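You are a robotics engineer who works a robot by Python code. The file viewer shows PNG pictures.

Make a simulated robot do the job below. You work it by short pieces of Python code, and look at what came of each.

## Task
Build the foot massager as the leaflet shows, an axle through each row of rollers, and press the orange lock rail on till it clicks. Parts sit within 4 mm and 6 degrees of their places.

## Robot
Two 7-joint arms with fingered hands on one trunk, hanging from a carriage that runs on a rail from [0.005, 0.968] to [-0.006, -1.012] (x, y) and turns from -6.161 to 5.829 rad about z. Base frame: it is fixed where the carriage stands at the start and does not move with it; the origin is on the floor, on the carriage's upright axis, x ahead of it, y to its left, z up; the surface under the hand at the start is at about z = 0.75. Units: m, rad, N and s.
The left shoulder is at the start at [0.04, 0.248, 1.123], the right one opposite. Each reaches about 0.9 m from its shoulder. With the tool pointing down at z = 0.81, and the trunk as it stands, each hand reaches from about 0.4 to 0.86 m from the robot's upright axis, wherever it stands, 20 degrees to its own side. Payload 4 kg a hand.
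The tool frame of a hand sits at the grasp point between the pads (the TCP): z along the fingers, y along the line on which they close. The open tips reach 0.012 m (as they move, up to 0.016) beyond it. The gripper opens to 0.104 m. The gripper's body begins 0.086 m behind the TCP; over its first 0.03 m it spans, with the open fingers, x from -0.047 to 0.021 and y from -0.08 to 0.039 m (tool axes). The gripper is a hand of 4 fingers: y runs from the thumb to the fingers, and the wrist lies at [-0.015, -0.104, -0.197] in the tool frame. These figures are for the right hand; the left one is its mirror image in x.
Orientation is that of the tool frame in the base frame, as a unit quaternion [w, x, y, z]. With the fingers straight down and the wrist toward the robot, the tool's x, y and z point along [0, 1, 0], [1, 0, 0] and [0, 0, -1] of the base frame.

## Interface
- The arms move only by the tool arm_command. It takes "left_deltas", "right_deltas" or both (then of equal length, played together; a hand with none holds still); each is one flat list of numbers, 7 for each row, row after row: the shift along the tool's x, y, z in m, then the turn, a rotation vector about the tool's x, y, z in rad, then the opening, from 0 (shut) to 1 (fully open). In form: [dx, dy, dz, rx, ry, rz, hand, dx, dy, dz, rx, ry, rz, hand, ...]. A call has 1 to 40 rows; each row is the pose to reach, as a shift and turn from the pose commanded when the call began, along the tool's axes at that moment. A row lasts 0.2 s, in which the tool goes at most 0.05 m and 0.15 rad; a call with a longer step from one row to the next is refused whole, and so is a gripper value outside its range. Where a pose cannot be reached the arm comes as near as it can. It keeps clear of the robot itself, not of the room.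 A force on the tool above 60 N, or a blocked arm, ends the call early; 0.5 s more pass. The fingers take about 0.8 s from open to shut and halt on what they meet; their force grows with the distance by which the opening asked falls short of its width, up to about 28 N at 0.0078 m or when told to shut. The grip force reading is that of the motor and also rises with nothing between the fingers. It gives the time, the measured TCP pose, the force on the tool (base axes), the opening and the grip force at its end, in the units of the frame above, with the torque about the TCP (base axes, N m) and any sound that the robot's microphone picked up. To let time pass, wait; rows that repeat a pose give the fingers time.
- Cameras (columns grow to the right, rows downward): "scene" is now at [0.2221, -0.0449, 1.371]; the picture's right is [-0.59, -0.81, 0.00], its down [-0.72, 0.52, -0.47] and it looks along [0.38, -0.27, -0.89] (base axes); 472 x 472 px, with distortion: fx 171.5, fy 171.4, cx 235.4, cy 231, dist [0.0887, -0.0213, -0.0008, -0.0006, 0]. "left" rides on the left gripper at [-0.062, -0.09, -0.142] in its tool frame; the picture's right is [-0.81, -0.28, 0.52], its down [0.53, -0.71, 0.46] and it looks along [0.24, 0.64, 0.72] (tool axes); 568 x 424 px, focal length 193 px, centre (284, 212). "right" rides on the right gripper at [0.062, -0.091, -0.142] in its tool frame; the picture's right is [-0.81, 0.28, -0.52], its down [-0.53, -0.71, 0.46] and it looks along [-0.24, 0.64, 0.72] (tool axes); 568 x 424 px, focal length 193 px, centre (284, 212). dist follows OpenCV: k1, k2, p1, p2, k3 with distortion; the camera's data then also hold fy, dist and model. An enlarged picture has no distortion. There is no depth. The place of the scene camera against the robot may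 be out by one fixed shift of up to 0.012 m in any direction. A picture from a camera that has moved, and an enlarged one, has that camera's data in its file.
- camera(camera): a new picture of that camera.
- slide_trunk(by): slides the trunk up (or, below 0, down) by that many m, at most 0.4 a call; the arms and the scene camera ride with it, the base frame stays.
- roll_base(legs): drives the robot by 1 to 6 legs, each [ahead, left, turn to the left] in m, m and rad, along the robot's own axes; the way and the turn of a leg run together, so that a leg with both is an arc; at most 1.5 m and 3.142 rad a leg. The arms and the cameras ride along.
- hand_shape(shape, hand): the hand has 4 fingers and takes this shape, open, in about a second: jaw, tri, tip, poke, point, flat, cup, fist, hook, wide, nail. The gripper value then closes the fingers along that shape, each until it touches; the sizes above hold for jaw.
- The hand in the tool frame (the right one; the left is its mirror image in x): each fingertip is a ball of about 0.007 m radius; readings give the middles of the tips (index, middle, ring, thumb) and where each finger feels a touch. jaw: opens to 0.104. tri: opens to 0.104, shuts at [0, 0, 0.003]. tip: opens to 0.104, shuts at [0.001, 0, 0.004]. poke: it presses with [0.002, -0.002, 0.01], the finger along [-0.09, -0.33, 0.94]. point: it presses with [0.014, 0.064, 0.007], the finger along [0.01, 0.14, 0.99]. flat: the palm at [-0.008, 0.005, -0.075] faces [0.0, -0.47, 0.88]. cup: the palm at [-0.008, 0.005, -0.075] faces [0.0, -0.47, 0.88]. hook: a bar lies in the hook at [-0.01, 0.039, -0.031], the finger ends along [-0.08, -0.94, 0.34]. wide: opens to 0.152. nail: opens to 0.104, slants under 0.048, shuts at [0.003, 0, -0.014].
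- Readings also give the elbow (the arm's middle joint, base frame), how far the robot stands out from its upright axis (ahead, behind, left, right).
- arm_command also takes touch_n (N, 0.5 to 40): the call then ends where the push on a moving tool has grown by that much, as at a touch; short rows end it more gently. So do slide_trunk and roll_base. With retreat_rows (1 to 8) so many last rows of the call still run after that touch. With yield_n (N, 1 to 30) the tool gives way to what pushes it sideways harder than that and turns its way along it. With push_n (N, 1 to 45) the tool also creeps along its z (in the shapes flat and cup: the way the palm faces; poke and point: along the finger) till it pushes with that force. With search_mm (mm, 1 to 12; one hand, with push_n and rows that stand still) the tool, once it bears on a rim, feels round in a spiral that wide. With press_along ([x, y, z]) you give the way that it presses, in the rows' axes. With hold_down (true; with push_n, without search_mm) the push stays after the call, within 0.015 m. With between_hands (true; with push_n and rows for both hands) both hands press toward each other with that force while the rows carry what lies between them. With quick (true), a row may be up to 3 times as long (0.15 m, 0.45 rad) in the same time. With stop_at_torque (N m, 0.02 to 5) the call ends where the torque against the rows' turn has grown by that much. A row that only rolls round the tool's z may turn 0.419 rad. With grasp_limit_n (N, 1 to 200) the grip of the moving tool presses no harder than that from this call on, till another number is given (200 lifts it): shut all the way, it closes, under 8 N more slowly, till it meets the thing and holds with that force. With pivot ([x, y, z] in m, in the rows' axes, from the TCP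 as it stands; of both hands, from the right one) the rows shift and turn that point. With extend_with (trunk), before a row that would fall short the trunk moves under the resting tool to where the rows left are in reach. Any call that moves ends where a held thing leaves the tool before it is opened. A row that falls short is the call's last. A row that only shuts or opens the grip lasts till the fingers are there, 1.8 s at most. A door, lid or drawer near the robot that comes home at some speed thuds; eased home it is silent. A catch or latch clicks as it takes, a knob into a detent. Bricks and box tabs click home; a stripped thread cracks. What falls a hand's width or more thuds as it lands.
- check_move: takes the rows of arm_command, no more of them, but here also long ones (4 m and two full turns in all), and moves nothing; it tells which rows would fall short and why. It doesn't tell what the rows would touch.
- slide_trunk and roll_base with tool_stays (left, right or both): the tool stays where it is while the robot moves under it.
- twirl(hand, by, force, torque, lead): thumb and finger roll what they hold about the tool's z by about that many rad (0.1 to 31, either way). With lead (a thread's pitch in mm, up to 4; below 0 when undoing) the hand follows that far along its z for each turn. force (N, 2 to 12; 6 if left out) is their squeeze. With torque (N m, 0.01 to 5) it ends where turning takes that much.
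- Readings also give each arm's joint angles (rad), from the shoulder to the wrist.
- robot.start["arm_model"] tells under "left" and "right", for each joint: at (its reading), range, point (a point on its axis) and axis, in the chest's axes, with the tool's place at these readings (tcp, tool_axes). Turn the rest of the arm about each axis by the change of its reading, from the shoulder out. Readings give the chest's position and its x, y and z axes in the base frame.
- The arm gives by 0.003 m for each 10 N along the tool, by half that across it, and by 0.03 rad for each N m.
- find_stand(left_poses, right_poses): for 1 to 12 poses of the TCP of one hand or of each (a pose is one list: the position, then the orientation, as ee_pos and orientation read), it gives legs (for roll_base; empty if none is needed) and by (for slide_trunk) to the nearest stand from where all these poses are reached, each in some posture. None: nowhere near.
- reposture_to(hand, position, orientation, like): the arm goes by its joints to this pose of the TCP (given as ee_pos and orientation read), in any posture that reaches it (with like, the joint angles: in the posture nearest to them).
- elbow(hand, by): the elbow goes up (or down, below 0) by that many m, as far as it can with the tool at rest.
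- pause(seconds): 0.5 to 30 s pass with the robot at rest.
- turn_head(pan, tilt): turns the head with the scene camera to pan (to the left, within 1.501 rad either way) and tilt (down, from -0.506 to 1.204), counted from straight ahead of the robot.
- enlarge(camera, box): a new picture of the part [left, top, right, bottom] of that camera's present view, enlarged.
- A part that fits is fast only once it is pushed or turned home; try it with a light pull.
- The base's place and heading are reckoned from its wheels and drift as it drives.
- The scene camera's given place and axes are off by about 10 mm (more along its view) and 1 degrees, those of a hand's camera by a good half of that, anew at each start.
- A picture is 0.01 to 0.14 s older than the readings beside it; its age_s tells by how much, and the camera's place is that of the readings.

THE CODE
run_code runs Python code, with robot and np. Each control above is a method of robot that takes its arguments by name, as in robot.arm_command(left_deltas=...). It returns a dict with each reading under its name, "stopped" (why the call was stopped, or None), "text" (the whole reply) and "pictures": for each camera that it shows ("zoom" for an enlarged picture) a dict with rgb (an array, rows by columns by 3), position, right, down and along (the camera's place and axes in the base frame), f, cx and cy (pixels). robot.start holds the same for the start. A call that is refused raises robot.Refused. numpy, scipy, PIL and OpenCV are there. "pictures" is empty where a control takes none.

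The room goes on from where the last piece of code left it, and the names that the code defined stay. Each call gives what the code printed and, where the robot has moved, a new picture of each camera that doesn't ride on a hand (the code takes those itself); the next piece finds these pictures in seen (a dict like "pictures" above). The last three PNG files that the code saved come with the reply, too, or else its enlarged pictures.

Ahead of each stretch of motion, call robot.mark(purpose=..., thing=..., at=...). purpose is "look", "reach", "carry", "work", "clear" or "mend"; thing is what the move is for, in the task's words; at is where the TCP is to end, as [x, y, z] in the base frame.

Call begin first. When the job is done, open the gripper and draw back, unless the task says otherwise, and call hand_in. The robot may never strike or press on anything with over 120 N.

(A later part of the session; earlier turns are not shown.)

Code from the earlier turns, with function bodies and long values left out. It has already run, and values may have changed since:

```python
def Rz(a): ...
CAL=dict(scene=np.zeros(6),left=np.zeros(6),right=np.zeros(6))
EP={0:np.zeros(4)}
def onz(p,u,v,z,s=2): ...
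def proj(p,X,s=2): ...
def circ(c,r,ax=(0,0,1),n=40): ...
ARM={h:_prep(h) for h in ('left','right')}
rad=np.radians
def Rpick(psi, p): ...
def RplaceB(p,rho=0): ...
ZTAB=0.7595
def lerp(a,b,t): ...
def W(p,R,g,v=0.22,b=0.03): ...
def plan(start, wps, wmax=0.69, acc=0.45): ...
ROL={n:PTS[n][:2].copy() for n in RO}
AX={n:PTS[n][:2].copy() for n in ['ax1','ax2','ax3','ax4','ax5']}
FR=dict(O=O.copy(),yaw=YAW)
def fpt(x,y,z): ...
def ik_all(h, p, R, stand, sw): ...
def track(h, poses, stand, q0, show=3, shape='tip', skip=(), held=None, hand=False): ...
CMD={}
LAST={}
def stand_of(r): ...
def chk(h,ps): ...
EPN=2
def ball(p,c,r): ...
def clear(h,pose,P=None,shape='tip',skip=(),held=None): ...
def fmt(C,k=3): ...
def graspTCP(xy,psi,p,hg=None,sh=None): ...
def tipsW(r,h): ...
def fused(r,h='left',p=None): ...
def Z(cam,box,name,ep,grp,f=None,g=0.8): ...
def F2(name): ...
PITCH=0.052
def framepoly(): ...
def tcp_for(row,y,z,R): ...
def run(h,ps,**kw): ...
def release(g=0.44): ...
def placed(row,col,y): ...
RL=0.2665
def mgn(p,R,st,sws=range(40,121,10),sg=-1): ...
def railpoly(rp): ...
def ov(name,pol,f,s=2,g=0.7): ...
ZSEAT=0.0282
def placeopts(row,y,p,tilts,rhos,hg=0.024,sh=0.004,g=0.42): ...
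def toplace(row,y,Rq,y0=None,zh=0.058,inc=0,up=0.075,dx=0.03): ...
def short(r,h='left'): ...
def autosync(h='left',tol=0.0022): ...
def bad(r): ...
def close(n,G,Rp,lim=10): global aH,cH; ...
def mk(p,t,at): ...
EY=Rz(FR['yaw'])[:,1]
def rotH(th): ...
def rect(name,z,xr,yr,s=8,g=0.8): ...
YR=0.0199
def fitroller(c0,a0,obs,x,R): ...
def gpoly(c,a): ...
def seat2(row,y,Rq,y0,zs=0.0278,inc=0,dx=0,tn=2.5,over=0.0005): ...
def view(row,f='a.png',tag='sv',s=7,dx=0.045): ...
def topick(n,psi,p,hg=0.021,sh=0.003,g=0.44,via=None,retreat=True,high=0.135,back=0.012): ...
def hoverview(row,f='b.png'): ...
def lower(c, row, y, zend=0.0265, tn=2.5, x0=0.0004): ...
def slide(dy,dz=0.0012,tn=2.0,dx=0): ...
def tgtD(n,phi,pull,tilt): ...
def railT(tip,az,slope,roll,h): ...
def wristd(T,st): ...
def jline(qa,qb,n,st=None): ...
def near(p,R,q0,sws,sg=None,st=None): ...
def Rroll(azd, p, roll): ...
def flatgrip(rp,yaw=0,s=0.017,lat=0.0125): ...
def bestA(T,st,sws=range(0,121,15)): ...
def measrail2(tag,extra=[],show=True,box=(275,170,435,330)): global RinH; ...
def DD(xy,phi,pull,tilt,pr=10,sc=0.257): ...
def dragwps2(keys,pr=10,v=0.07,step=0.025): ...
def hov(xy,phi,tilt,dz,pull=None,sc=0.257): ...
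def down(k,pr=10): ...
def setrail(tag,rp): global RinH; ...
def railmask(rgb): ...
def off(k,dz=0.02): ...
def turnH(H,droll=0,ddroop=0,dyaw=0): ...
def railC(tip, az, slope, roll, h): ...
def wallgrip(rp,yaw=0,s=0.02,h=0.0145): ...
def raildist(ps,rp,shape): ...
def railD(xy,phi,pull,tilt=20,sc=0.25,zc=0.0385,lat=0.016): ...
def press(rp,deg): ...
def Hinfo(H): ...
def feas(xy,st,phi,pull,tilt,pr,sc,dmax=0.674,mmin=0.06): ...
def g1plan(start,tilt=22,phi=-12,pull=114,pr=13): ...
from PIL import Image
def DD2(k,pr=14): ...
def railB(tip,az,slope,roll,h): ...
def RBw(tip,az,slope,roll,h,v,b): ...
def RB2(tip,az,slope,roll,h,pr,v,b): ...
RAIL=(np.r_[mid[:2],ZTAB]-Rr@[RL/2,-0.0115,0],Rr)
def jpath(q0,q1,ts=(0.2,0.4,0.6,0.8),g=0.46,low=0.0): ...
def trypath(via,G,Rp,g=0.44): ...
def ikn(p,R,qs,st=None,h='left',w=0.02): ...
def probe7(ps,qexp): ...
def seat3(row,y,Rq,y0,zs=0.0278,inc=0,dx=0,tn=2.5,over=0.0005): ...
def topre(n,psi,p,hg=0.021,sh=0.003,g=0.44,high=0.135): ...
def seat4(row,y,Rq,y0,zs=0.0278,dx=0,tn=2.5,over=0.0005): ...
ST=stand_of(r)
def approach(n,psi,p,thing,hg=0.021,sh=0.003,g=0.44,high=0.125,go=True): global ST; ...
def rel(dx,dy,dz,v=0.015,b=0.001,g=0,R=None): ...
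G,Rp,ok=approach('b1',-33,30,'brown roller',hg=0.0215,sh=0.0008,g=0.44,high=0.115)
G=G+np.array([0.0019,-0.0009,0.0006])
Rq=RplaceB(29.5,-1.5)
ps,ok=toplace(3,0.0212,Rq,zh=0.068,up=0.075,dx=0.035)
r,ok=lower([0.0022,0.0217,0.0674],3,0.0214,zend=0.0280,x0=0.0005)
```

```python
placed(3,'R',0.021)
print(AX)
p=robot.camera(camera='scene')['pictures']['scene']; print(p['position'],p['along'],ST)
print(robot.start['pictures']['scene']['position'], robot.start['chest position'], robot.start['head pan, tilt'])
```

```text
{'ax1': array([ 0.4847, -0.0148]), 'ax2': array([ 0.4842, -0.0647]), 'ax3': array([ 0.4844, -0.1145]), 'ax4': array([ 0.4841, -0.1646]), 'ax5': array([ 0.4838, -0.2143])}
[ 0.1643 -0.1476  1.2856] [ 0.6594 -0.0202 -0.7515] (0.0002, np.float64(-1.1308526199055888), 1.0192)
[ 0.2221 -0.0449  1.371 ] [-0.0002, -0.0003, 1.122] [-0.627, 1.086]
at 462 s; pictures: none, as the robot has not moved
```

```python
import time
YAWd=np.degrees(FR['yaw']); ZH=0.0298
def bestq(h,p,R,st,sg,sws=(30,50,70,90,110)):
    l_,h_=ARM[h]['rng'].T; b=(-1,None,None)
    for sw in sws:
        for q in ik_all(h,p,R,st,rad(sw if h=='left' else -sw)):
            if np.sign(q[5])!=sg: continue
            mg=np.minimum(q-l_,h_-q); mg[3]=min(q[3]-0.2,mg[3]+0.1); m_=min(mg.min(),abs(q[5])-0.15)
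            if m_>b[0]: b=(m_,sw,q)
    return b
def Rins(mode,a): return RplaceB(0,a) if mode in 'ac' else Rroll(YAWd,a,0)
def Rpk(mode,psi): return Rpick(psi,0) if mode in 'ac' else Rroll(psi,0,-90)
t0=time.time(); out=[]
for mode,h,angs in (('a','left',(-15,0,15)),('b','left',(45,60)),('c','right',(-15,0,15)),('d','right',(45,60))):
    for hd in ((-1.1,-0.75,-0.4) if h=='left' else (0.4,0.75,1.1)):
        for yc in (-0.45,-0.3,-0.15,0,0.15):
            for zc in (1.05,1.2):
                st=(yc,hd,zc)
                for sg in (-1,1):
                    bi=(-1,None)
                    for a in angs:
                        R=Rins(mode,a); s=9
                        for row,y in ((5,-0.145),(1,-0.145),(5,-0.04),(1,-0.04)):
                            s=min(s,bestq(h,fpt((row-3)*PITCH,y,ZH),R,st,sg,(40,70,100))[0])
                            if s<0.15: break
                        if s>bi[0]: bi=(s,a)
                    if bi[0]<0.15: continue
                    bp=[]
                    for n in ('ax1','ax5'):
                        bp.append(max([(bestq(h,np.r_[AX[n],0.88],Rpk(mode,psi),st,sg,(40,70,100))[0],psi) for psi in ((-90,-65,-40,-15,10) if h=='left' else (-30,-5,20,45,70))]))
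                    out.append((round(min(bi[0],bp[0][0],bp[1][0]),2),mode,st,sg,np.round(bi,2).tolist(),np.round(bp,2).tolist()))
    print(mode,time.time()-t0)
    for o in sorted([o for o in out if o[1]==mode],reverse=True)[:7]: print('  ',o)
```

```text
a 7.49123215675354
   (np.float64(0.47), 'a', (-0.45, -0.4, 1.05), 1, [0.47, 15.0], [[0.53, -90.0], [0.48, -90.0]])
   (np.float64(0.41), 'a', (-0.45, -0.4, 1.05), -1, [0.49, 15.0], [[0.41, -90.0], [0.48, -90.0]])
   (np.float64(0.29), 'a', (-0.3, -0.4, 1.2), 1, [0.29, 0.0], [[0.31, -90.0], [0.56, -90.0]])
   (np.float64(0.29), 'a', (-0.3, -0.4, 1.2), -1, [0.6, 0.0], [[0.29, -15.0], [0.56, -90.0]])
   (np.float64(0.28), 'a', (-0.45, -0.4, 1.2), 1, [0.47, 15.0], [[0.28, -90.0], [0.38, -40.0]])
   (np.float64(0.26), 'a', (-0.15, -0.4, 1.05), 1, [0.45, -15.0], [[0.31, -90.0], [0.26, -90.0]])
   (np.float64(0.26), 'a', (-0.3, -0.4, 1.05), 1, [0.44, 15.0], [[0.5, -90.0], [0.26, -90.0]])
b 13.010881662368774
   (np.float64(0.41), 'b', (-0.45, -0.4, 1.05), 1, [0.41, 45.0], [[0.41, -40.0], [0.55, -65.0]])
   (np.float64(0.39), 'b', (-0.3, -0.4, 1.05), 1, [0.39, 45.0], [[0.46, -40.0], [0.57, -65.0]])
   (np.float64(0.37), 'b', (-0.15, -0.75, 1.2), 1, [0.4, 45.0], [[0.37, -90.0], [0.78, -90.0]])
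   (np.float64(0.34), 'b', (-0.15, -0.75, 1.05), 1, [0.35, 45.0], [[0.34, -65.0], [0.63, -90.0]])
   (np.float64(0.31), 'b', (0, -1.1, 1.05), 1, [0.33, 45.0], [[0.31, -90.0], [0.52, -90.0]])
   (np.float64(0.31), 'b', (-0.3, -0.4, 1.05), -1, [0.39, 45.0], [[0.31, -15.0], [0.38, -65.0]])
   (np.float64(0.31), 'b', (-0.45, -0.4, 1.05), -1, [0.41, 45.0], [[0.31, -15.0], [0.37, -40.0]])
c 22.51609444618225
   (np.float64(0.55), 'c', (-0.3, 0.4, 1.2), -1, [0.6, -15.0], [[0.76, 20.0], [0.55, -5.0]])
   (np.float64(0.52), 'c', (-0.45, 0.75, 1.2), -1, [0.52, -15.0], [[0.76, 20.0], [0.56, 20.0]])
   (np.float64(0.47), 'c', (-0.3, 0.75, 1.2), -1, [0.61, 15.0], [[0.67, 20.0], [0.47, 45.0]])
   (np.float64(0.45), 'c', (-0.15, 0.75, 1.2), 1, [0.45, 15.0], [[0.63, 70.0], [0.55, 70.0]])
   (np.float64(0.44), 'c', (-0.45, 1.1, 1.2), 1, [0.44, 15.0], [[0.52, 70.0], [0.44, 45.0]])
   (np.float64(0.44), 'c', (-0.45, 1.1, 1.2), -1, [0.59, 15.0], [[0.79, 20.0], [0.44, 45.0]])
   (np.float64(0.43), 'c', (0, 0.4, 1.2), -1, [0.51, 0.0], [[0.43, 20.0], [0.45, 20.0]])
d 28.901522397994995
   (np.float64(0.49), 'd', (-0.15, 0.4, 1.2), 1, [0.62, 45.0], [[0.67, 70.0], [0.49, 70.0]])
   (np.float64(0.43), 'd', (-0.3, 0.75, 1.2), 1, [0.59, 45.0], [[0.46, 70.0], [0.43, 70.0]])
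   (np.float64(0.42), 'd', (0, 0.4, 1.2), 1, [0.67, 45.0], [[0.5, 70.0], [0.42, 45.0]])
   (np.float64(0.35), 'd', (-0.45, 1.1, 1.2), 1, [0.59, 45.0], [[0.36, 70.0], [0.35, 70.0]])
   (np.float64(0.29), 'd', (-0.15, 0.75, 1.2), 1, [0.52, 60.0], [[0.49, 70.0], [0.29, 45.0]])
   (np.float64(0.28), 'd', (-0.15, 0.75, 1.2), -1, [0.46, 45.0], [[0.28, 70.0], [0.29, 45.0]])
   (np.float64(0.27), 'd', (-0.15, 0.4, 1.2), -1, [0.3, 45.0], [[0.27, 70.0], [0.49, 70.0]])
at 462 s; pictures: none, as the robot has not moved
```

```python
print(LAST['r']['right_joint angles'], ARM['right']['rng'].T)
railmid=RAIL[0]+RAIL[1]@[RL/2,-0.0115,0.026]
out=[]
for hd in (0.0,0.15,0.3,0.45,0.6):
    for yc in (-0.35,-0.28,-0.2,-0.12):
        for zc in (1.12,1.2,1.28):
            st=(yc,hd,zc); bi=(-1,None)
            for a in (-10,0,10):
                R=RplaceB(0,a); s=min(bestq('right',fpt((row-3)*PITCH,y,ZH),R,st,-1,(40,70,100))[0] for row,y in ((5,-0.15),(1,-0.15),(5,-0.035),(1,-0.035)))
                if s>bi[0]: bi=(s,a)
            if bi[0]<0.2: continue
            bp=[max([(bestq('right',np.r_[AX[n],0.88],Rpick(psi,0),st,-1,(40,70,100))[0],psi) for psi in (-15,0,15,30)]) for n in ('ax1','ax5')]
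            rl=[bestq('right',railmid,RplaceB(0,0),st,-1,(40,70,100))[0],max(bestq('right',fpt(0,-0.026,0.045),Rz(rad(-90))@RplaceB(0,0),st,sg,(10,40,70,100))[0] for sg in (-1,1))]
            lh=max(bestq('left',fpt(-0.03,0.13,0.045),Rpick(0,pp),st,-1,(40,70,100))[0] for pp in (45,60))
            out.append((round(min(bi[0],bp[0][0],bp[1][0]),2),st,np.round(bi,2).tolist(),np.round(bp,2).tolist(),np.round(rl,2).tolist(),round(lh,2)))
for o in sorted(out,reverse=True)[:24]: print(o)
```

```text
[0.382, 2.002, -0.251, 2.313, 1.546, -0.902, 0.752] [[-1.1519 -0.4014 -2.5656  0.0349 -2.8623 -2.0071 -3.002 ]
 [ 2.9671  2.5656  2.5656  2.5133  2.8623  2.0071  3.002 ]]
(np.float64(0.61), (-0.2, 0.6, 1.28), [0.65, 10.0], [[0.8, 15.0], [0.61, 30.0]], [-1.0, 0.47], -1)
(np.float64(0.6), (-0.12, 0.6, 1.28), [0.6, 10.0], [[0.68, 15.0], [0.61, 15.0]], [0.51, 0.49], -1)
(np.float64(0.58), (-0.28, 0.6, 1.28), [0.58, 0.0], [[0.76, 15.0], [0.68, 30.0]], [-1.0, 0.32], -1)
(np.float64(0.51), (-0.12, 0.3, 1.2), [0.58, 0.0], [[0.62, 0.0], [0.51, 30.0]], [-1.0, 0.41], np.float64(0.04))
(np.float64(0.51), (-0.35, 0.6, 1.2), [0.65, 0.0], [[0.79, 15.0], [0.51, 0.0]], [-1, -1], np.float64(0.22))
(np.float64(0.51), (-0.35, 0.45, 1.2), [0.51, -10.0], [[0.64, 15.0], [0.6, 0.0]], [-1, -1], np.float64(0.38))
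(np.float64(0.5), (-0.35, 0.6, 1.28), [0.5, -10.0], [[0.72, 15.0], [0.72, 15.0]], [-1, -1], -1)
(np.float64(0.49), (-0.2, 0.45, 1.28), [0.49, 0.0], [[0.74, 15.0], [0.64, 15.0]], [-1.0, 0.43], -1)
(np.float64(0.49), (-0.2, 0.3, 1.2), [0.58, 0.0], [[0.73, 15.0], [0.49, 30.0]], [-1.0, 0.36], np.float64(0.28))
(np.float64(0.49), (-0.28, 0.3, 1.2), [0.49, -10.0], [[0.69, 15.0], [0.54, 0.0]], [-1, -1], np.float64(0.38))
(np.float64(0.48), (-0.12, 0.45, 1.28), [0.48, 10.0], [[0.75, 15.0], [0.64, 15.0]], [-1.0, 0.51], -1)
(np.float64(0.47), (-0.2, 0.45, 1.2), [0.65, 10.0], [[0.65, 15.0], [0.47, 30.0]], [-1.0, 0.37], np.float64(0.12))
(np.float64(0.46), (-0.28, 0.45, 1.2), [0.63, 0.0], [[0.75, 15.0], [0.46, 0.0]], [-1.0, 0.2], np.float64(0.23))
(np.float64(0.45), (-0.28, 0.45, 1.28), [0.45, -10.0], [[0.71, 15.0], [0.7, 15.0]], [-1, -1], np.float64(0.1))
(np.float64(0.43), (-0.2, 0.15, 1.2), [0.43, -10.0], [[0.71, 15.0], [0.55, -15.0]], [-1, -1], np.float64(0.24))
(np.float64(0.43), (-0.28, 0.6, 1.2), [0.65, 10.0], [[0.74, 15.0], [0.43, 30.0]], [-1.0, 0.33], np.float64(0.08))
(np.float64(0.42), (-0.12, 0.15, 1.2), [0.42, 0.0], [[0.65, 0.0], [0.52, 30.0]], [-1.0, 0.37], np.float64(0.22))
(np.float64(0.4), (-0.12, 0.3, 1.28), [0.4, 0.0], [[0.74, 15.0], [0.69, 15.0]], [-1.0, 0.44], -1)
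(np.float64(0.4), (-0.35, 0.45, 1.12), [0.56, -10.0], [[0.7, 15.0], [0.4, 0.0]], [-1, -1], np.float64(0.46))
(np.float64(0.37), (-0.35, 0.3, 1.12), [0.37, -10.0], [[0.54, 15.0], [0.49, 0.0]], [-1, -1], np.float64(0.45))
(np.float64(0.36), (-0.28, 0.3, 1.12), [0.59, -10.0], [[0.75, 15.0], [0.36, -15.0]], [-1, -1], np.float64(0.38))
(np.float64(0.35), (-0.12, 0.3, 1.12), [0.68, 10.0], [[0.42, 0.0], [0.35, 30.0]], [0.31, 0.3], np.float64(0.12))
(np.float64(0.35), (-0.2, 0.15, 1.12), [0.59, -10.0], [[0.67, 0.0], [0.35, -15.0]], [-1, -1], np.float64(0.25))
(np.float64(0.34), (-0.2, 0.6, 1.2), [0.6, 10.0], [[0.56, 15.0], [0.34, 15.0]], [0.5, 0.36], -1)
at 462 s; pictures: none, as the robot has not moved
```

```python
r=release(0.335); short(r)
mk('clear','brown roller',CMD['left'][0]+[0,0,0.15])
r=robot.slide_trunk(by=0.15); LAST['r']=r; short(r); print(stand_of(r))
view(3,'a.png',dx=0.045)
uv=proj(robot.camera(camera='scene')['pictures']['scene'],fpt(0,0.05,0.03),1)[0]
Z('scene',[uv[0]-40,uv[1]-40,uv[0]+40,uv[1]+40],'s70',EPN,'s70'); ov('s70',framepoly()+railpoly(RAIL),'b.png')
```

```text
off: pos [ 1.2  0.9 -0.1] rot [-0.07  0.36  0.54]
  t 462.7 stop None F [-0.2, 0.0, 1.4] w 0.0339 gf 0.1 q [1.829, 1.283, -2.025, 1.789, 1.004, -1.929, 1.553] elb [0.5643, 0.0923, 1.0349] ['left_touch: [[-0.0049, 0.0357, -0.0109], -, -, [-0.0052, -0.038, -0.0144]]']
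  t 465.1 stop None F [-0.3, 0.2, 0.0] w 0.0366 gf 0.1 q [1.829, 1.283, -2.026, 1.789, 1.004, -1.929, 1.555] elb [0.5655, 0.0896, 1.1817] []
(0.0011, np.float64(-1.1309430988865485), 1.1668)
at 465 s; pictures: scene, a.png, b.png
```

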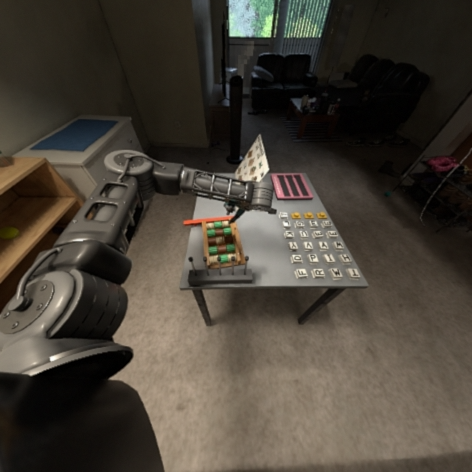

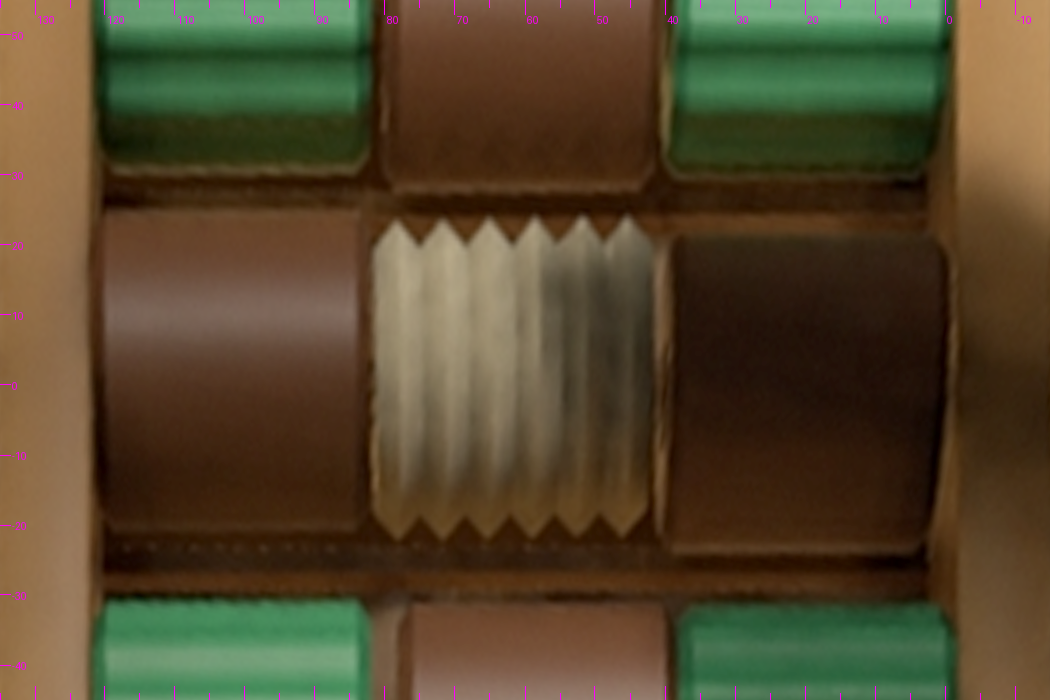

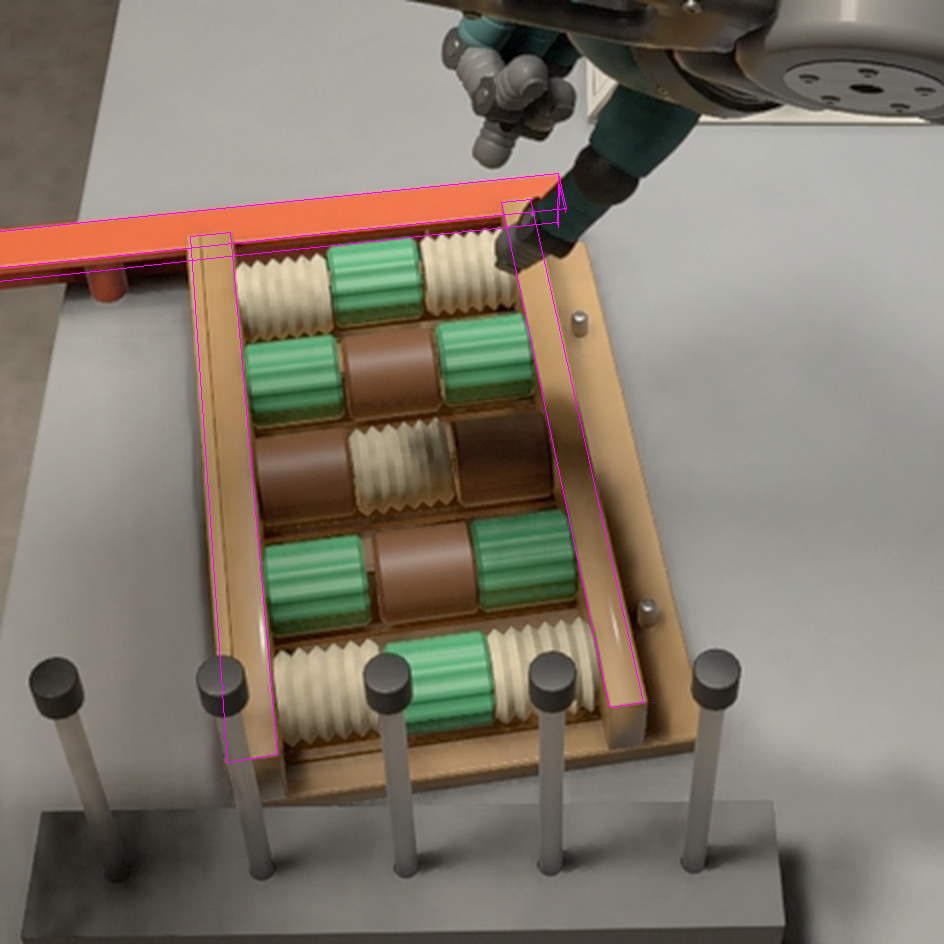

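```python
mk('reach','axles',[0.50,-0.36,1.06])
r=robot.roll_base(legs=[[0.11,-0.15,1.46]]); LAST['r']=r; print(r['stopped']); print(r['text'])
mk('look','axles and frame',r['right_ee_pos'])
ST=stand_of(r); print(ST)
r=robot.turn_head(pan=-ST[1]-0.05,tilt=1.0); LAST['r']=r
p=robot.camera(camera='scene')['pictures']['scene']; print(p['position'],p['along'])
uv=proj(p,fpt(-0.04,0.04,0.03),1)[0]; print(uv)
Z('scene',[uv[0]-48,uv[1]-48,uv[0]+48,uv[1]+48],'s71',EPN,'s71'); ov('s71',framepoly()+railpoly(RAIL)+[circ(np.r_[c,0.912],0.0085,np.array([0,0,1.])) for c in AX.values()],'b.png')
```

```text
None
clock: 469.2
left_ee_pos: [0.2399, 0.487, 0.9324]
left_orientation: [-0.255, -0.012, 0.967, 0.007]
left_wrist_force: [-0.8, -0.1, -0.3]
left_torque: [0.0, 0.0, 0.01]
left_width: 0.0366
left_finger_force: 0.1
left_shape: tip
left_fingertips: [[0.0001, 0.0238, 0.0041], [0.0074, -0.0039, -0.0481], [0.025, -0.0075, -0.0559], [-0.0008, -0.0262, 0.0027]]
left_joint angles: [1.829, 1.283, -2.025, 1.789, 1.004, -1.929, 1.555]
left_elbow: [-0.0123, 0.4131, 1.18]
right_ee_pos: [0.5226, -0.3794, 1.0593]
right_orientation: [-0.001, 0.591, 0.807, 0.0]
right_wrist_force: [-0.3, -0.3, -0.1]
right_torque: [0.02, -0.01, 0.0]
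right_width: 0.1036
right_finger_force: 0.0
right_shape: jaw
right_fingertips: [[0.0055, 0.058, 0.0037], [-0.012, 0.0594, 0.0043], [-0.0282, 0.0591, 0.0002], [-0.0001, -0.0589, 0.0021]]
right_joint angles: [0.384, 2.002, -0.25, 2.311, 1.55, -0.904, 0.75]
right_elbow: [0.1822, -0.6767, 1.298]
trunk travel left (down, up): [-0.369, 0.394]
robot x, y, heading: [0.0013, -0.1628, 0.308]
stands out: [0.545, 0.094, 0.623, 0.628]
chest position: [-0.0019, -0.1621, 1.1672]
chest axes: [[0.9534, 0.3018, -0.0003], [-0.3018, 0.9534, 0.0002], [0.0003, -0.0001, 1.0]]
head pan, tilt: [1.1, 0.85]
cut short: leg 1
(-0.1621, np.float64(0.30657145462995733), 1.1672)
[ 0.2361 -0.1175  1.4215] [ 0.5389 -0.0261 -0.842 ]
[235.0684 233.7597]
at 471 s; pictures: scene, b.png
```

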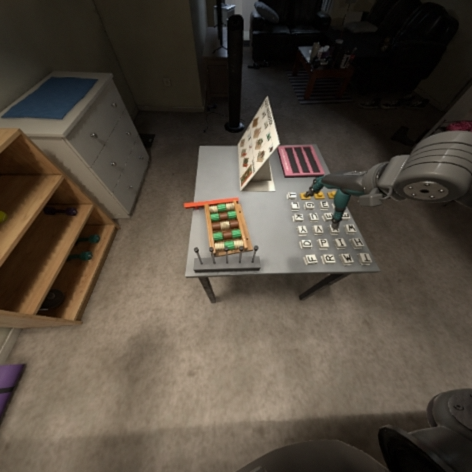

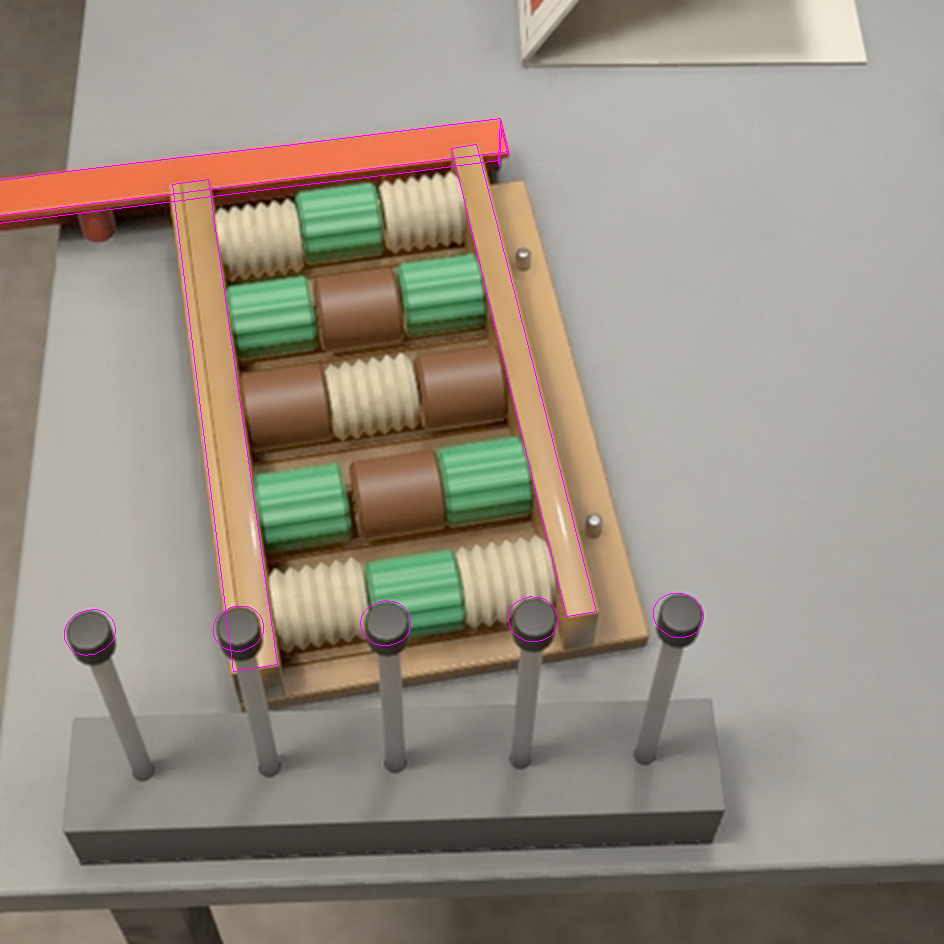

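```python
uv=proj(p,np.r_[AX['ax4'],0.85],1)[0]
Z('scene',[uv[0]-22,uv[1]-22,uv[0]+22,uv[1]+22],'s72',EPN,'s72','a.png')
pr_=robot.camera(camera='right')['pictures']['right']; Image.fromarray(pr_['rgb']).resize((1136,848)).save('b.png'); print(pr_['position'])
```

```text
[ 0.4159 -0.347   1.2028]
at 471 s; pictures: a.png, b.png
```

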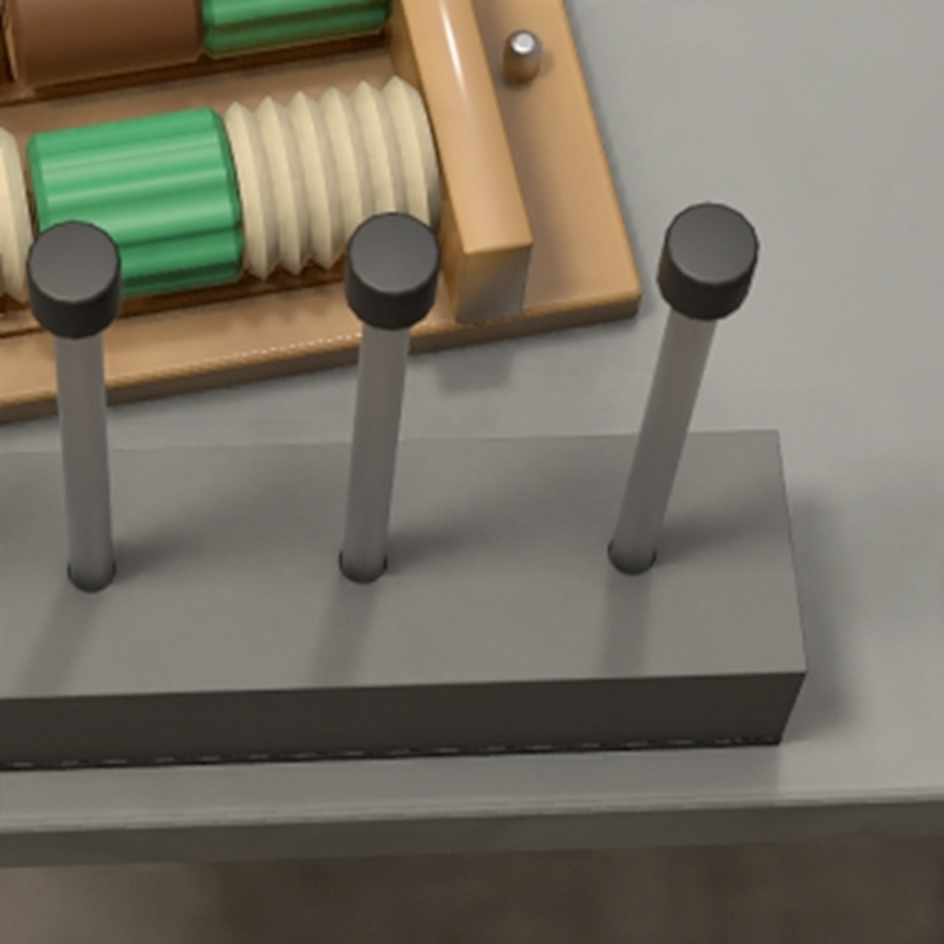

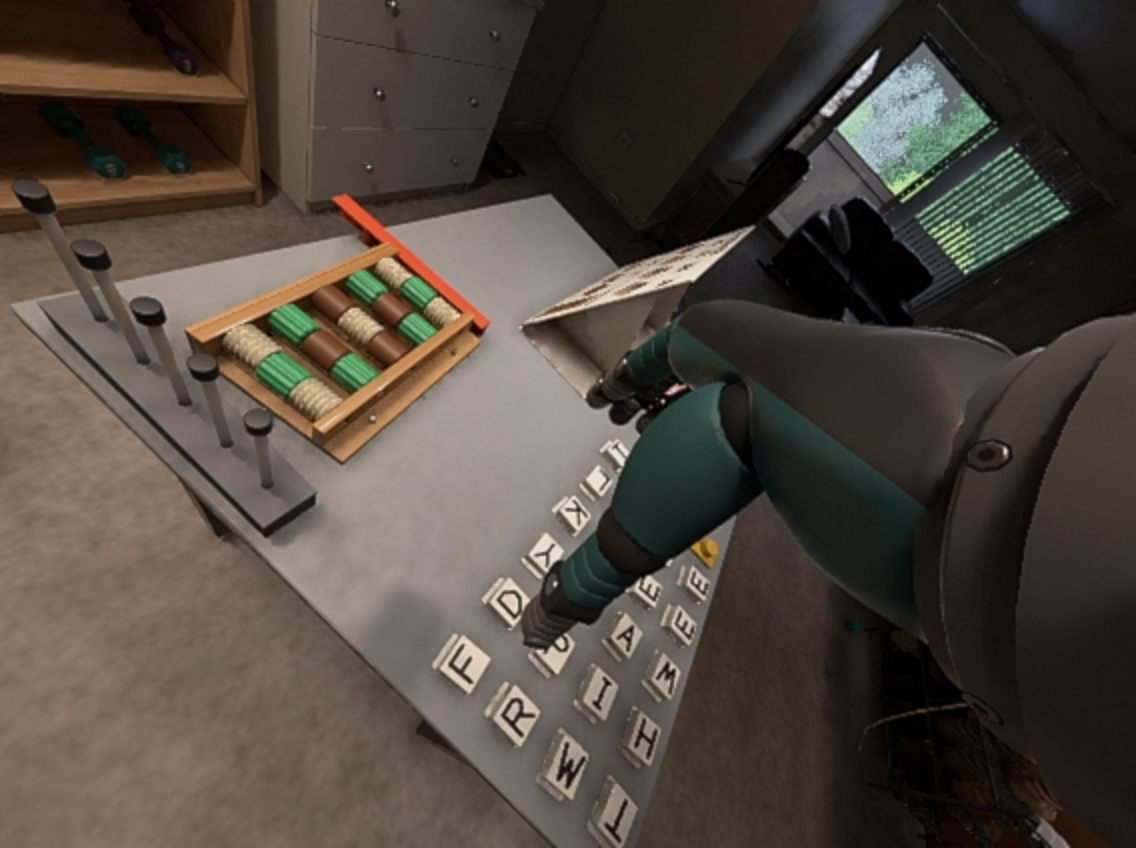

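```python
print(CAL,EP)
q=F2('s72'); sc_=2
bot=onz(q,779,743,ZTAB,2); print('stand bottom corner',bot)
for h in (0.026,0.03,0.034): print(h,onz(q,805,672,ZTAB+h,2),onz(q,778,431,ZTAB+h,2),[np.round(onz(q,u,v,ZTAB+h,2)[:2],4) for u,v in ((91,569),(363,563),(632,554))])
for z in (0.908,0.912): print(z,[np.round(onz(q,u,v,z,2)[:2],4) for u,v in ((74,263),(393,254),(712,244))], 'head D',np.linalg.norm(onz(q,347,254,z,2)-onz(q,440,254,z,2)),'shaft D',np.linalg.norm(onz(q,362,335,z-0.028,2)-onz(q,409,335,z-0.028,2)))
c=np.r_[onz(q,393,254,0.912,2)[:2],0]
for zb in (0.902,0.900,0.898,0.896): print(zb,proj(q,np.array([c[0]-0.0078,c[1],zb]),2))
Z('right',[85,110,265,245],'r71',EPN,'r71'); ov('r71',framepoly(),'a.png',1.6)
Z('right',[0,80,180,280],'r72',EPN,'r71'); ov('r72',[circ(np.r_[c,0.912],0.0078,np.array([0,0,1.])) for c in AX.values()],'b.png',2)
```

```text
{'scene': array([ 0.0012, -0.0009, -0.006 , -0.0039,  0.0141, -0.0121]), 'left': array([-0.0012,  0.0032, -0.0079,  0.0064, -0.0069,  0.0069]), 'right': array([-0.0054,  0.0055, -0.0017, -0.0027,  0.0012,  0.0039]), 'shift': array([-0.0093, -0.0049,  0.0028])} {0: array([0., 0., 0., 0.]), 2: array([-0.0006, -0.0011,  0.0004,  0.0014])}
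stand bottom corner [ 0.4593 -0.2447  0.7515]
0.026 [ 0.4637 -0.2465  0.7775] [ 0.5122 -0.2473  0.7775] [array([ 0.489 , -0.1146]), array([ 0.4883, -0.1657]), array([ 0.4881, -0.2167])]
0.03 [ 0.4622 -0.2458  0.7815] [ 0.5104 -0.2466  0.7815] [array([ 0.4874, -0.1146]), array([ 0.4866, -0.1655]), array([ 0.4865, -0.2161])]
0.034 [ 0.4607 -0.245   0.7855] [ 0.5087 -0.2458  0.7855] [array([ 0.4858, -0.1147]), array([ 0.485 , -0.1652]), array([ 0.4849, -0.2155])]
0.908 [array([ 0.4874, -0.1147]), array([ 0.4871, -0.1651]), array([ 0.487 , -0.2159])] head D 0.014729429886283498 shaft D 0.007740598544217648
0.912 [array([ 0.4854, -0.1148]), array([ 0.4851, -0.1648]), array([ 0.485 , -0.2152])] head D 0.014616525093075532 shaft D 0.007684286430866777
0.902 [[393.1643 326.8667]]
0.9 [[392.5663 332.3789]]
0.898 [[391.9717 337.8593]]
0.896 [[391.3805 343.3082]]
at 471 s; pictures: a.png, b.png
```

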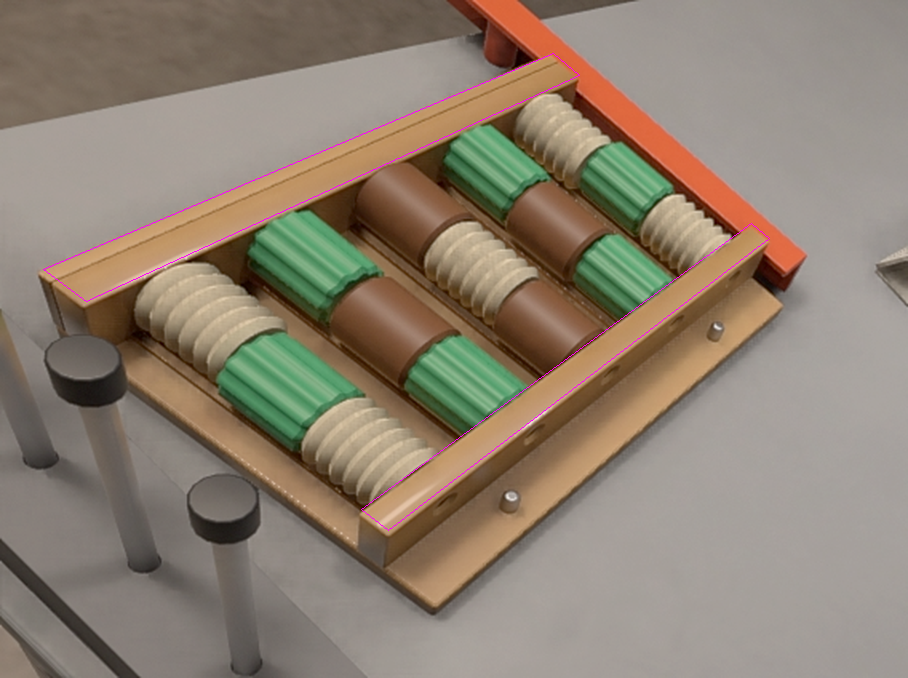

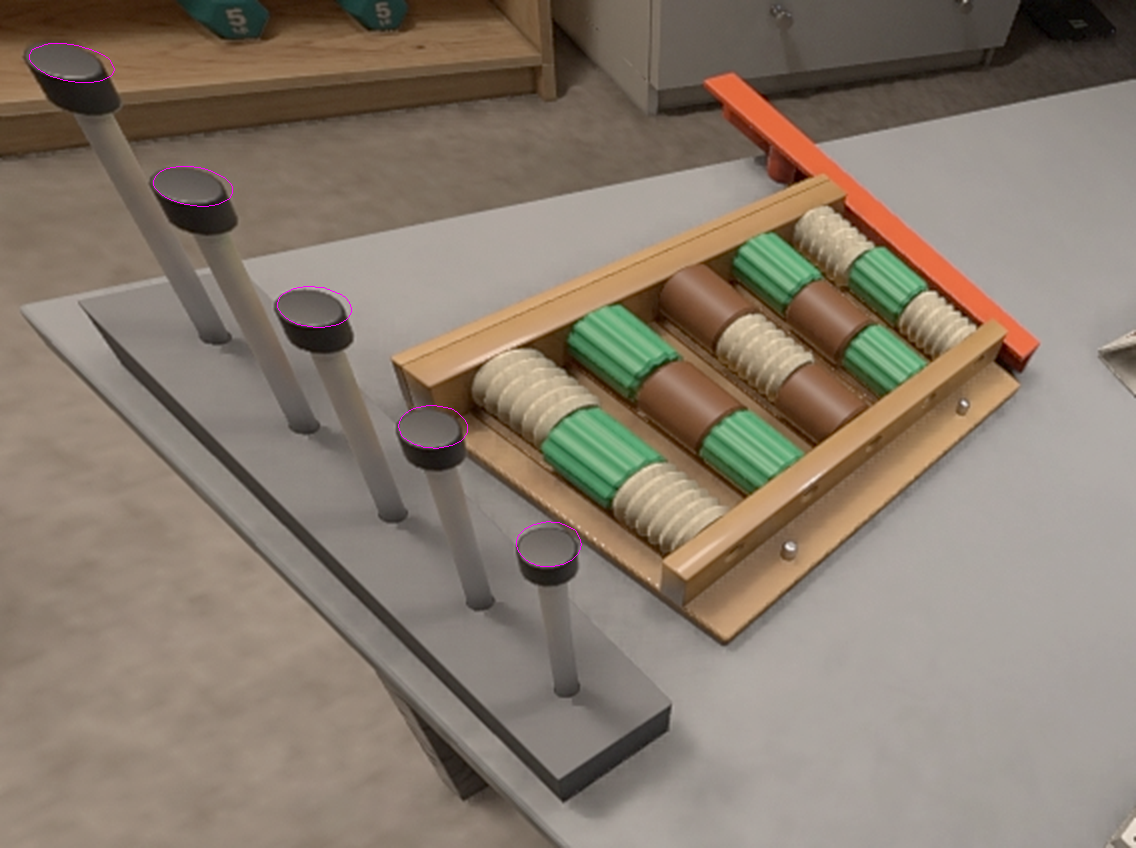

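```python
r=LAST['r']; ST=stand_of(r); pr_=robot.camera(camera='right')['pictures']['right']; x,R,L=fused(r,'right',pr_); print(np.round(L,4)); CMD['right']=(x,R,1.0)
xl,Rl,_=fused(r,'left'); CMD['left']=(xl,Rl,0.335)
for n,d in zip(AX,(0.0,0.0002,0.0003,0.0,-0.0004)): AX[n]=AX[n]+[0.0003,d-0.0002]
ZG=0.882; AL=0.156; HH=0.0115; ATOP=0.912
def axH0(): return np.array([ZG-ATOP,0,0.002]),np.array([1.,0,0])   # head top and direction in the tool frame
def axpts(): h0,d=axH0(); return (np.array([h0+d*s for s in np.linspace(0.02,AL-0.004,16)]),0.004)
def Gax(n,psi): R=Rpick(psi,0); return np.r_[AX[n],ZG]-R@np.array([0,0,0.002]),R
def Tins(row,ytip,R,h0=None,d=None,z=None,dx=0):
    if h0 is None: h0,d=axH0()
    return fpt((row-3)*PITCH+dx,ytip,ZH if z is None else z)-R@(h0+d*AL)
for n in AX:
    print(n,[(psi,)+tuple(np.round(bestq('right',*Gax(n,psi),ST,-1)[:2],2).tolist()) if bestq('right',*Gax(n,psi),ST,-1)[1] else (psi,None) for psi in (-15,0,15,30,45)])
for row in (5,3,1):
    for rho in (0,): 
        Rq=RplaceB(0,rho); print(row,rho,[ (lambda b:(round(b[0],2),b[1],np.round(b[2],1).tolist()))(bestq('right',Tins(row,y,Rq),Rq,ST,-1)) for y in (-0.02,0.09)])
print(bestq('right',*Gax('ax5',15),ST,-1))
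```

```text
[[ 0.5223 -0.3789  1.0598]
 [ 0.5215 -0.3801  1.0609]
 [ 0.5208 -0.3791  1.0606]]
ax1 [(-15, 0.43, 110.0), (0, 0.62, 110.0), (15, 0.57, 90.0), (30, 0.5, 90.0), (45, 0.35, 70.0)]
ax2 [(-15, 0.44, 110.0), (0, 0.5, 110.0), (15, 0.48, 90.0), (30, 0.43, 90.0), (45, 0.36, 70.0)]
ax3 [(-15, 0.48, 110.0), (0, 0.41, 90.0), (15, 0.41, 90.0), (30, 0.34, 90.0), (45, 0.39, 70.0)]
ax4 [(-15, 0.39, 110.0), (0, 0.34, 90.0), (15, 0.36, 90.0), (30, 0.35, 70.0), (45, 0.48, 70.0)]
ax5 [(-15, 0.32, 90.0), (0, 0.3, 90.0), (15, 0.34, 90.0), (30, 0.44, 70.0), (45, 0.29, 70.0)]
5 0 [(np.float64(0.73), 110, [1.0, 0.7, -1.0, 1.0, 0.8, -0.9, 0.6]), (np.float64(0.79), 110, [1.1, 0.5, -1.2, 1.0, 0.7, -0.9, 0.8])]
3 0 [(np.float64(0.88), 110, [0.7, 0.9, -0.8, 1.6, 0.6, -1.0, 0.8]), (np.float64(0.88), 110, [0.9, 0.7, -1.1, 1.5, 0.5, -1.1, 1.0])]
1 0 [(np.float64(0.64), 90, [0.8, 1.2, -1.3, 2.0, 0.6, -1.0, 1.2]), (np.float64(0.67), 90, [1.2, 1.0, -1.6, 1.9, 0.5, -1.1, 1.4])]
(np.float64(0.3393186784171237), 90, array([ 0.0473,  1.2861, -0.9323,  2.274 , -1.5452, -0.5764,  0.7826]))
at 471 s; pictures: none, as the robot has not moved
```

```python
def axapproach(n,psi,via,g=0.26):
    G,Rp=Gax(n,psi); pre=G-0.032*Rp[:,2]
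    ps=plan(CMD['right'],via+[W(pre,Rp,g,0.2)]); ps2=plan(ps[-1],[W(G,Rp,g,0.06)])
    return G,Rp,ps,ps2
def axcarry(P0,row,Rq,ytip=-0.022,lift=0.05,h0=None,d=None):
    T=Tins(row,ytip,Rq,h0,d); a=P0[0]+[0,0,lift]; b=0.55*a+0.45*T+[0.02,0,0]; b[2]=ZTAB+0.19
    wp=[W(a,P0[1],0,0.09,0.012),W(b,lerp(P0,(T,Rq,0),0.55)[1],0,0.22,0.05),W(T-EY*0.012+[0,0,0.04],Rq,0,0.2,0.025),W(T,Rq,0,0.08)]
    return plan(P0,wp)
P0=CMD['right']; psi=25; G,Rp=Gax('ax5',psi)
via=[W(np.array([0.445,-0.29,0.95]),lerp(P0,(G,Rp,0),0.7)[1],0.35,0.22,0.05)]
G,Rp,ps,ps2=axapproach('ax5',psi,via); Rq=RplaceB(0,0); ps3=axcarry((G,Rp,0),5,Rq)
print(len(ps),len(ps2),len(ps3)); print(chk('right',ps+ps2+ps3[1::2]).split('\n')[0])
q,s=track('right',ps+ps2,ST,r['right_joint angles'],hand=True,show=6,shape='tri',skip=['ax5']); print(np.round(q,2),s)
q,s=track('right',ps3,ST,q,hand=True,show=6,shape='tri',skip=['ax5'],held=axpts()); print(np.round(q,2),s)
print([np.round(p_+R_@(axH0()[0]+[AL,0,0]),3).tolist() for p_,R_,g_ in ps3])
```

```text
18 3 22
right hand would fall short: row 4, 5, 6, 7, 8, 9, 10, 11, 12, 13, 14, 15, 16, 17, 18, 19, 20, 21, 22, 23, 24, 25 (row 4: joint 4 at its end (1 is at the shoulder); short by 0.012 m and 0.122 rad; another posture of the arm reaches the last pose; with extend_with the robot looks for a place from which the rows are in reach)
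[-0.27  1.24 -0.53  2.21 -2.17 -0.38  1.4 ] n=21 bad [2, 3, 4, 5, 6, 7, 8, 9, 10, 11, 12, 13, 14] marg [0.5 0.6 1.9 0.1 0.7 1.1 1.6] sw -91..-66 | tipF/ax4 17@20 fing/ax4 24@20 curl/ax4 48@20 tipT/ax4 54@20
[ 0.75  0.45 -0.38  1.03  0.43 -1.05  0.26] n=22 bad [] marg [0.7 0.8 2.  0.2 0.7 0.9 1.6] sw -144..-91 | held/stand -20@0 held/wallR 9@21 held/base 18@21 held/table 20@0 tipF/table 22@21 tipT/table 23@21
[[0.484, -0.215, 0.772], [0.484, -0.215, 0.789], [0.486, -0.214, 0.806], [0.492, -0.212, 0.808], [0.5, -0.208, 0.812], [0.508, -0.204, 0.816], [0.517, -0.199, 0.822], [0.528, -0.194, 0.829], [0.54, -0.188, 0.838], [0.554, -0.183, 0.847], [0.569, -0.178, 0.856], [0.587, -0.174, 0.861], [0.608, -0.172, 0.86], [0.631, -0.172, 0.855], [0.655, -0.172, 0.85], [0.68, -0.174, 0.844], [0.707, -0.176, 0.839], [0.735, -0.18, 0.833], [0.765, -0.184, 0.826], [0.783, -0.184, 0.81], [0.783, -0.18, 0.794], [0.783, -0.176, 0.781]]
at 471 s; pictures: scene
```

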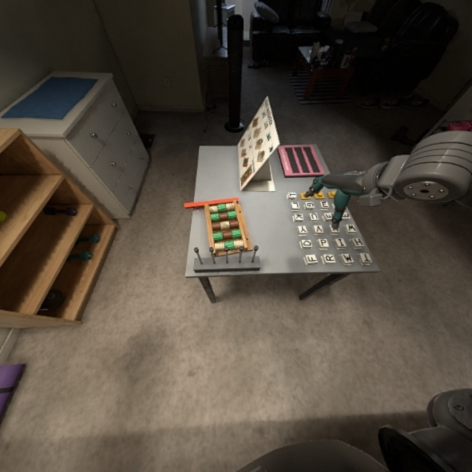

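```python
WOFF=np.array([-0.015,-0.104,-0.197])
def wl(P0,P1,t,bow=(0,0,0),g=0.3,v=0.22,b=0.04,tr=None):
    R=lerp((P0[0],P0[1],0),(P1[0],P1[1],0),t if tr is None else tr)[1]; w=(P0[0]+P0[1]@WOFF)*(1-t)+(P1[0]+P1[1]@WOFF)*t+np.array(bow)*4*t*(1-t)
    return W(w-R@WOFF,R,g,v,b)
for psi in (20,32):
  G,Rp=Gax('ax5',psi); pre=(G-0.032*Rp[:,2],Rp)
  for bow in ((0.05,-0.03,0),(0.08,-0.04,0)):
    via=[wl(P0,pre,t,bow,g) for t,g in ((0.33,0.6),(0.66,0.3))]
    G,Rp,ps,ps2=axapproach('ax5',psi,via); ps3=axcarry((G,Rp,0),5,Rq)
    print(psi,bow,len(ps),[np.round(w['p'],3).tolist() for w in via]); print(chk('right',ps+ps2+ps3[1::2]).split('\n')[0][:200])
    q,s=track('right',ps+ps2,ST,r['right_joint angles'],hand=True,show=4,shape='tri'); print(np.round(q,2),s)
```

```text
20 (0.05, -0.03, 0) 17 [[0.593, -0.384, 0.996], [0.575, -0.327, 0.949]]
every row is in reach
[-0.29  1.2  -0.53  2.25 -1.89 -0.38  1.08] n=20 bad [] marg [0.6 0.6 1.8 0.1 0.9 1.1 1.8] sw -95..-70 | tipF/ax5 -0@14 tipT/ax5 5@19 fing/ax5 7@14 thumb/ax5 11@19
20 (0.08, -0.04, 0) 17 [[0.619, -0.393, 0.996], [0.602, -0.336, 0.949]]
every row is in reach
[-0.29  1.2  -0.53  2.25 -1.89 -0.38  1.08] n=20 bad [] marg [0.6 0.6 2.  0.2 0.9 1.1 1.7] sw -95..-70 | tipF/ax5 1@14 fing/ax5 4@14 tipT/ax5 5@19 thumb/ax5 11@19
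32 (0.05, -0.03, 0) 18 [[0.605, -0.38, 1.002], [0.586, -0.321, 0.957]]
every row is in reach
[-0.06  1.34 -0.72  2.16 -2.4  -0.46  1.69] n=21 bad [14] marg [0.5 0.6 1.1 0.2 0.4 1.1 1.3] sw -83..-66 | tipF/ax5 3@15 tipT/ax5 5@20 thumb/ax5 11@20 fing/ax5 12@15
32 (0.08, -0.04, 0) 18 [[0.632, -0.388, 1.002], [0.613, -0.33, 0.957]]
every row is in reach
[-0.06  1.34 -0.72  2.16 -2.4  -0.46  1.69] n=21 bad [14] marg [0.4 0.6 1.2 0.2 0.4 1.1 1.3] sw -83..-66 | tipF/ax5 4@15 tipT/ax5 5@20 fing/ax5 9@15 thumb/ax5 11@20
at 471 s; pictures: scene
```

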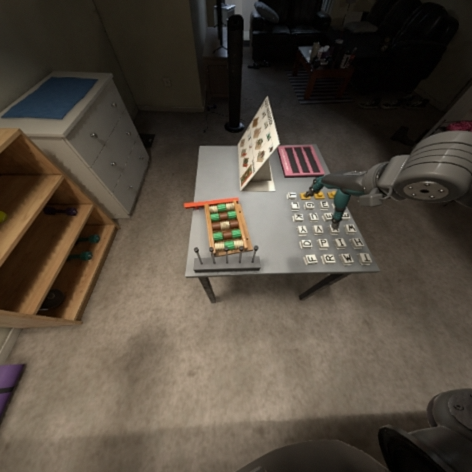

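```python
psi=22; G,Rp=Gax('ax5',psi); pre=(G-0.032*Rp[:,2],Rp); bow=(0.05,-0.03,0)
via=[wl(P0,pre,0.33,bow,0.6),wl(P0,pre,0.66,(0.04,-0.05,0),0.3),W(pre[0]+[0.004,-0.045,0.008],lerp(P0,(G,Rp,0),0.95)[1],0.26,0.2,0.02)]
G,Rp,ps,ps2=axapproach('ax5',psi,via); ps3=axcarry((G,Rp,0),5,Rq)
c=chk('right',ps+ps2+ps3[1::2]); print(len(ps),c.split('\n')[0][:200])
q,s=track('right',ps,ST,r['right_joint angles'],hand=True,show=4,shape='tri'); print(np.round(q,2),s)
if c.startswith('every'):
    mk('reach','axle',G); r=robot.hand_shape(shape='tri',hand='right'); LAST['r']=r
    r=run('right',ps); short(r,'right'); print(bad(r),r['right_fingertips']); ST=stand_of(r)
    def axpoly(top,d): return [circ(top,0.0073,d),circ(top+d*HH,0.0073,d),circ(top+d*0.03,0.0039,d),circ(top+d*0.08,0.0039,d),circ(top+d*0.1245,0.0039,d),circ(top+d*AL,0.0039,d)]
    def tipballs2(name,h='right'): p=F2(name); return [ball(p,t,0.006) for t in tipsW(LAST['r'],h)[[0,1,3]]]
    Z('right',[90,110,310,330],'ra',EPN,'ra'); ov('ra',axpoly(np.r_[AX['ax5'],ATOP],np.array([0,0,-1.]))+tipballs2('ra'),'a.png',1.5)
    uv=proj(robot.camera(camera='scene')['pictures']['scene'],G,1)[0]; Z('scene',[uv[0]-25,uv[1]-25,uv[0]+25,uv[1]+25],'sa',EPN,'sa'); ov('sa',axpoly(np.r_[AX['ax5'],ATOP],np.array([0,0,-1.]))+tipballs2('sa'),'b.png',2)
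```

```text
18 every row is in reach
[-0.09  1.39 -0.84  2.3  -1.84 -0.58  1.07] n=18 bad [15] marg [0.3 0.6 0.6 0.1 1.  1.1 1.7] sw -79..-66 | tipF/ax5 20@16 tipT/ax5 23@17 thumb/ax5 35@17 fing/ax5 35@16
  off: pos [ 0.3  0.6 -1.5] rot [ 0.   -0.    0.02]
  t 476.1 stop None F [-0.6, 0.2, -0.1] w 0.0281 gf 0.0 q [0.468, 1.429, -1.435, 2.292, -1.763, -0.663, 1.033] elb [0.2467, -0.6757, 1.1009] []
False [[0.009, 0.0196, 0.0047], [-0.0095, 0.0215, 0.0044], [-0.0245, -0.0068, -0.0543], [-0.0004, -0.021, 0.0035]]
at 476 s; pictures: scene, a.png, b.png
```

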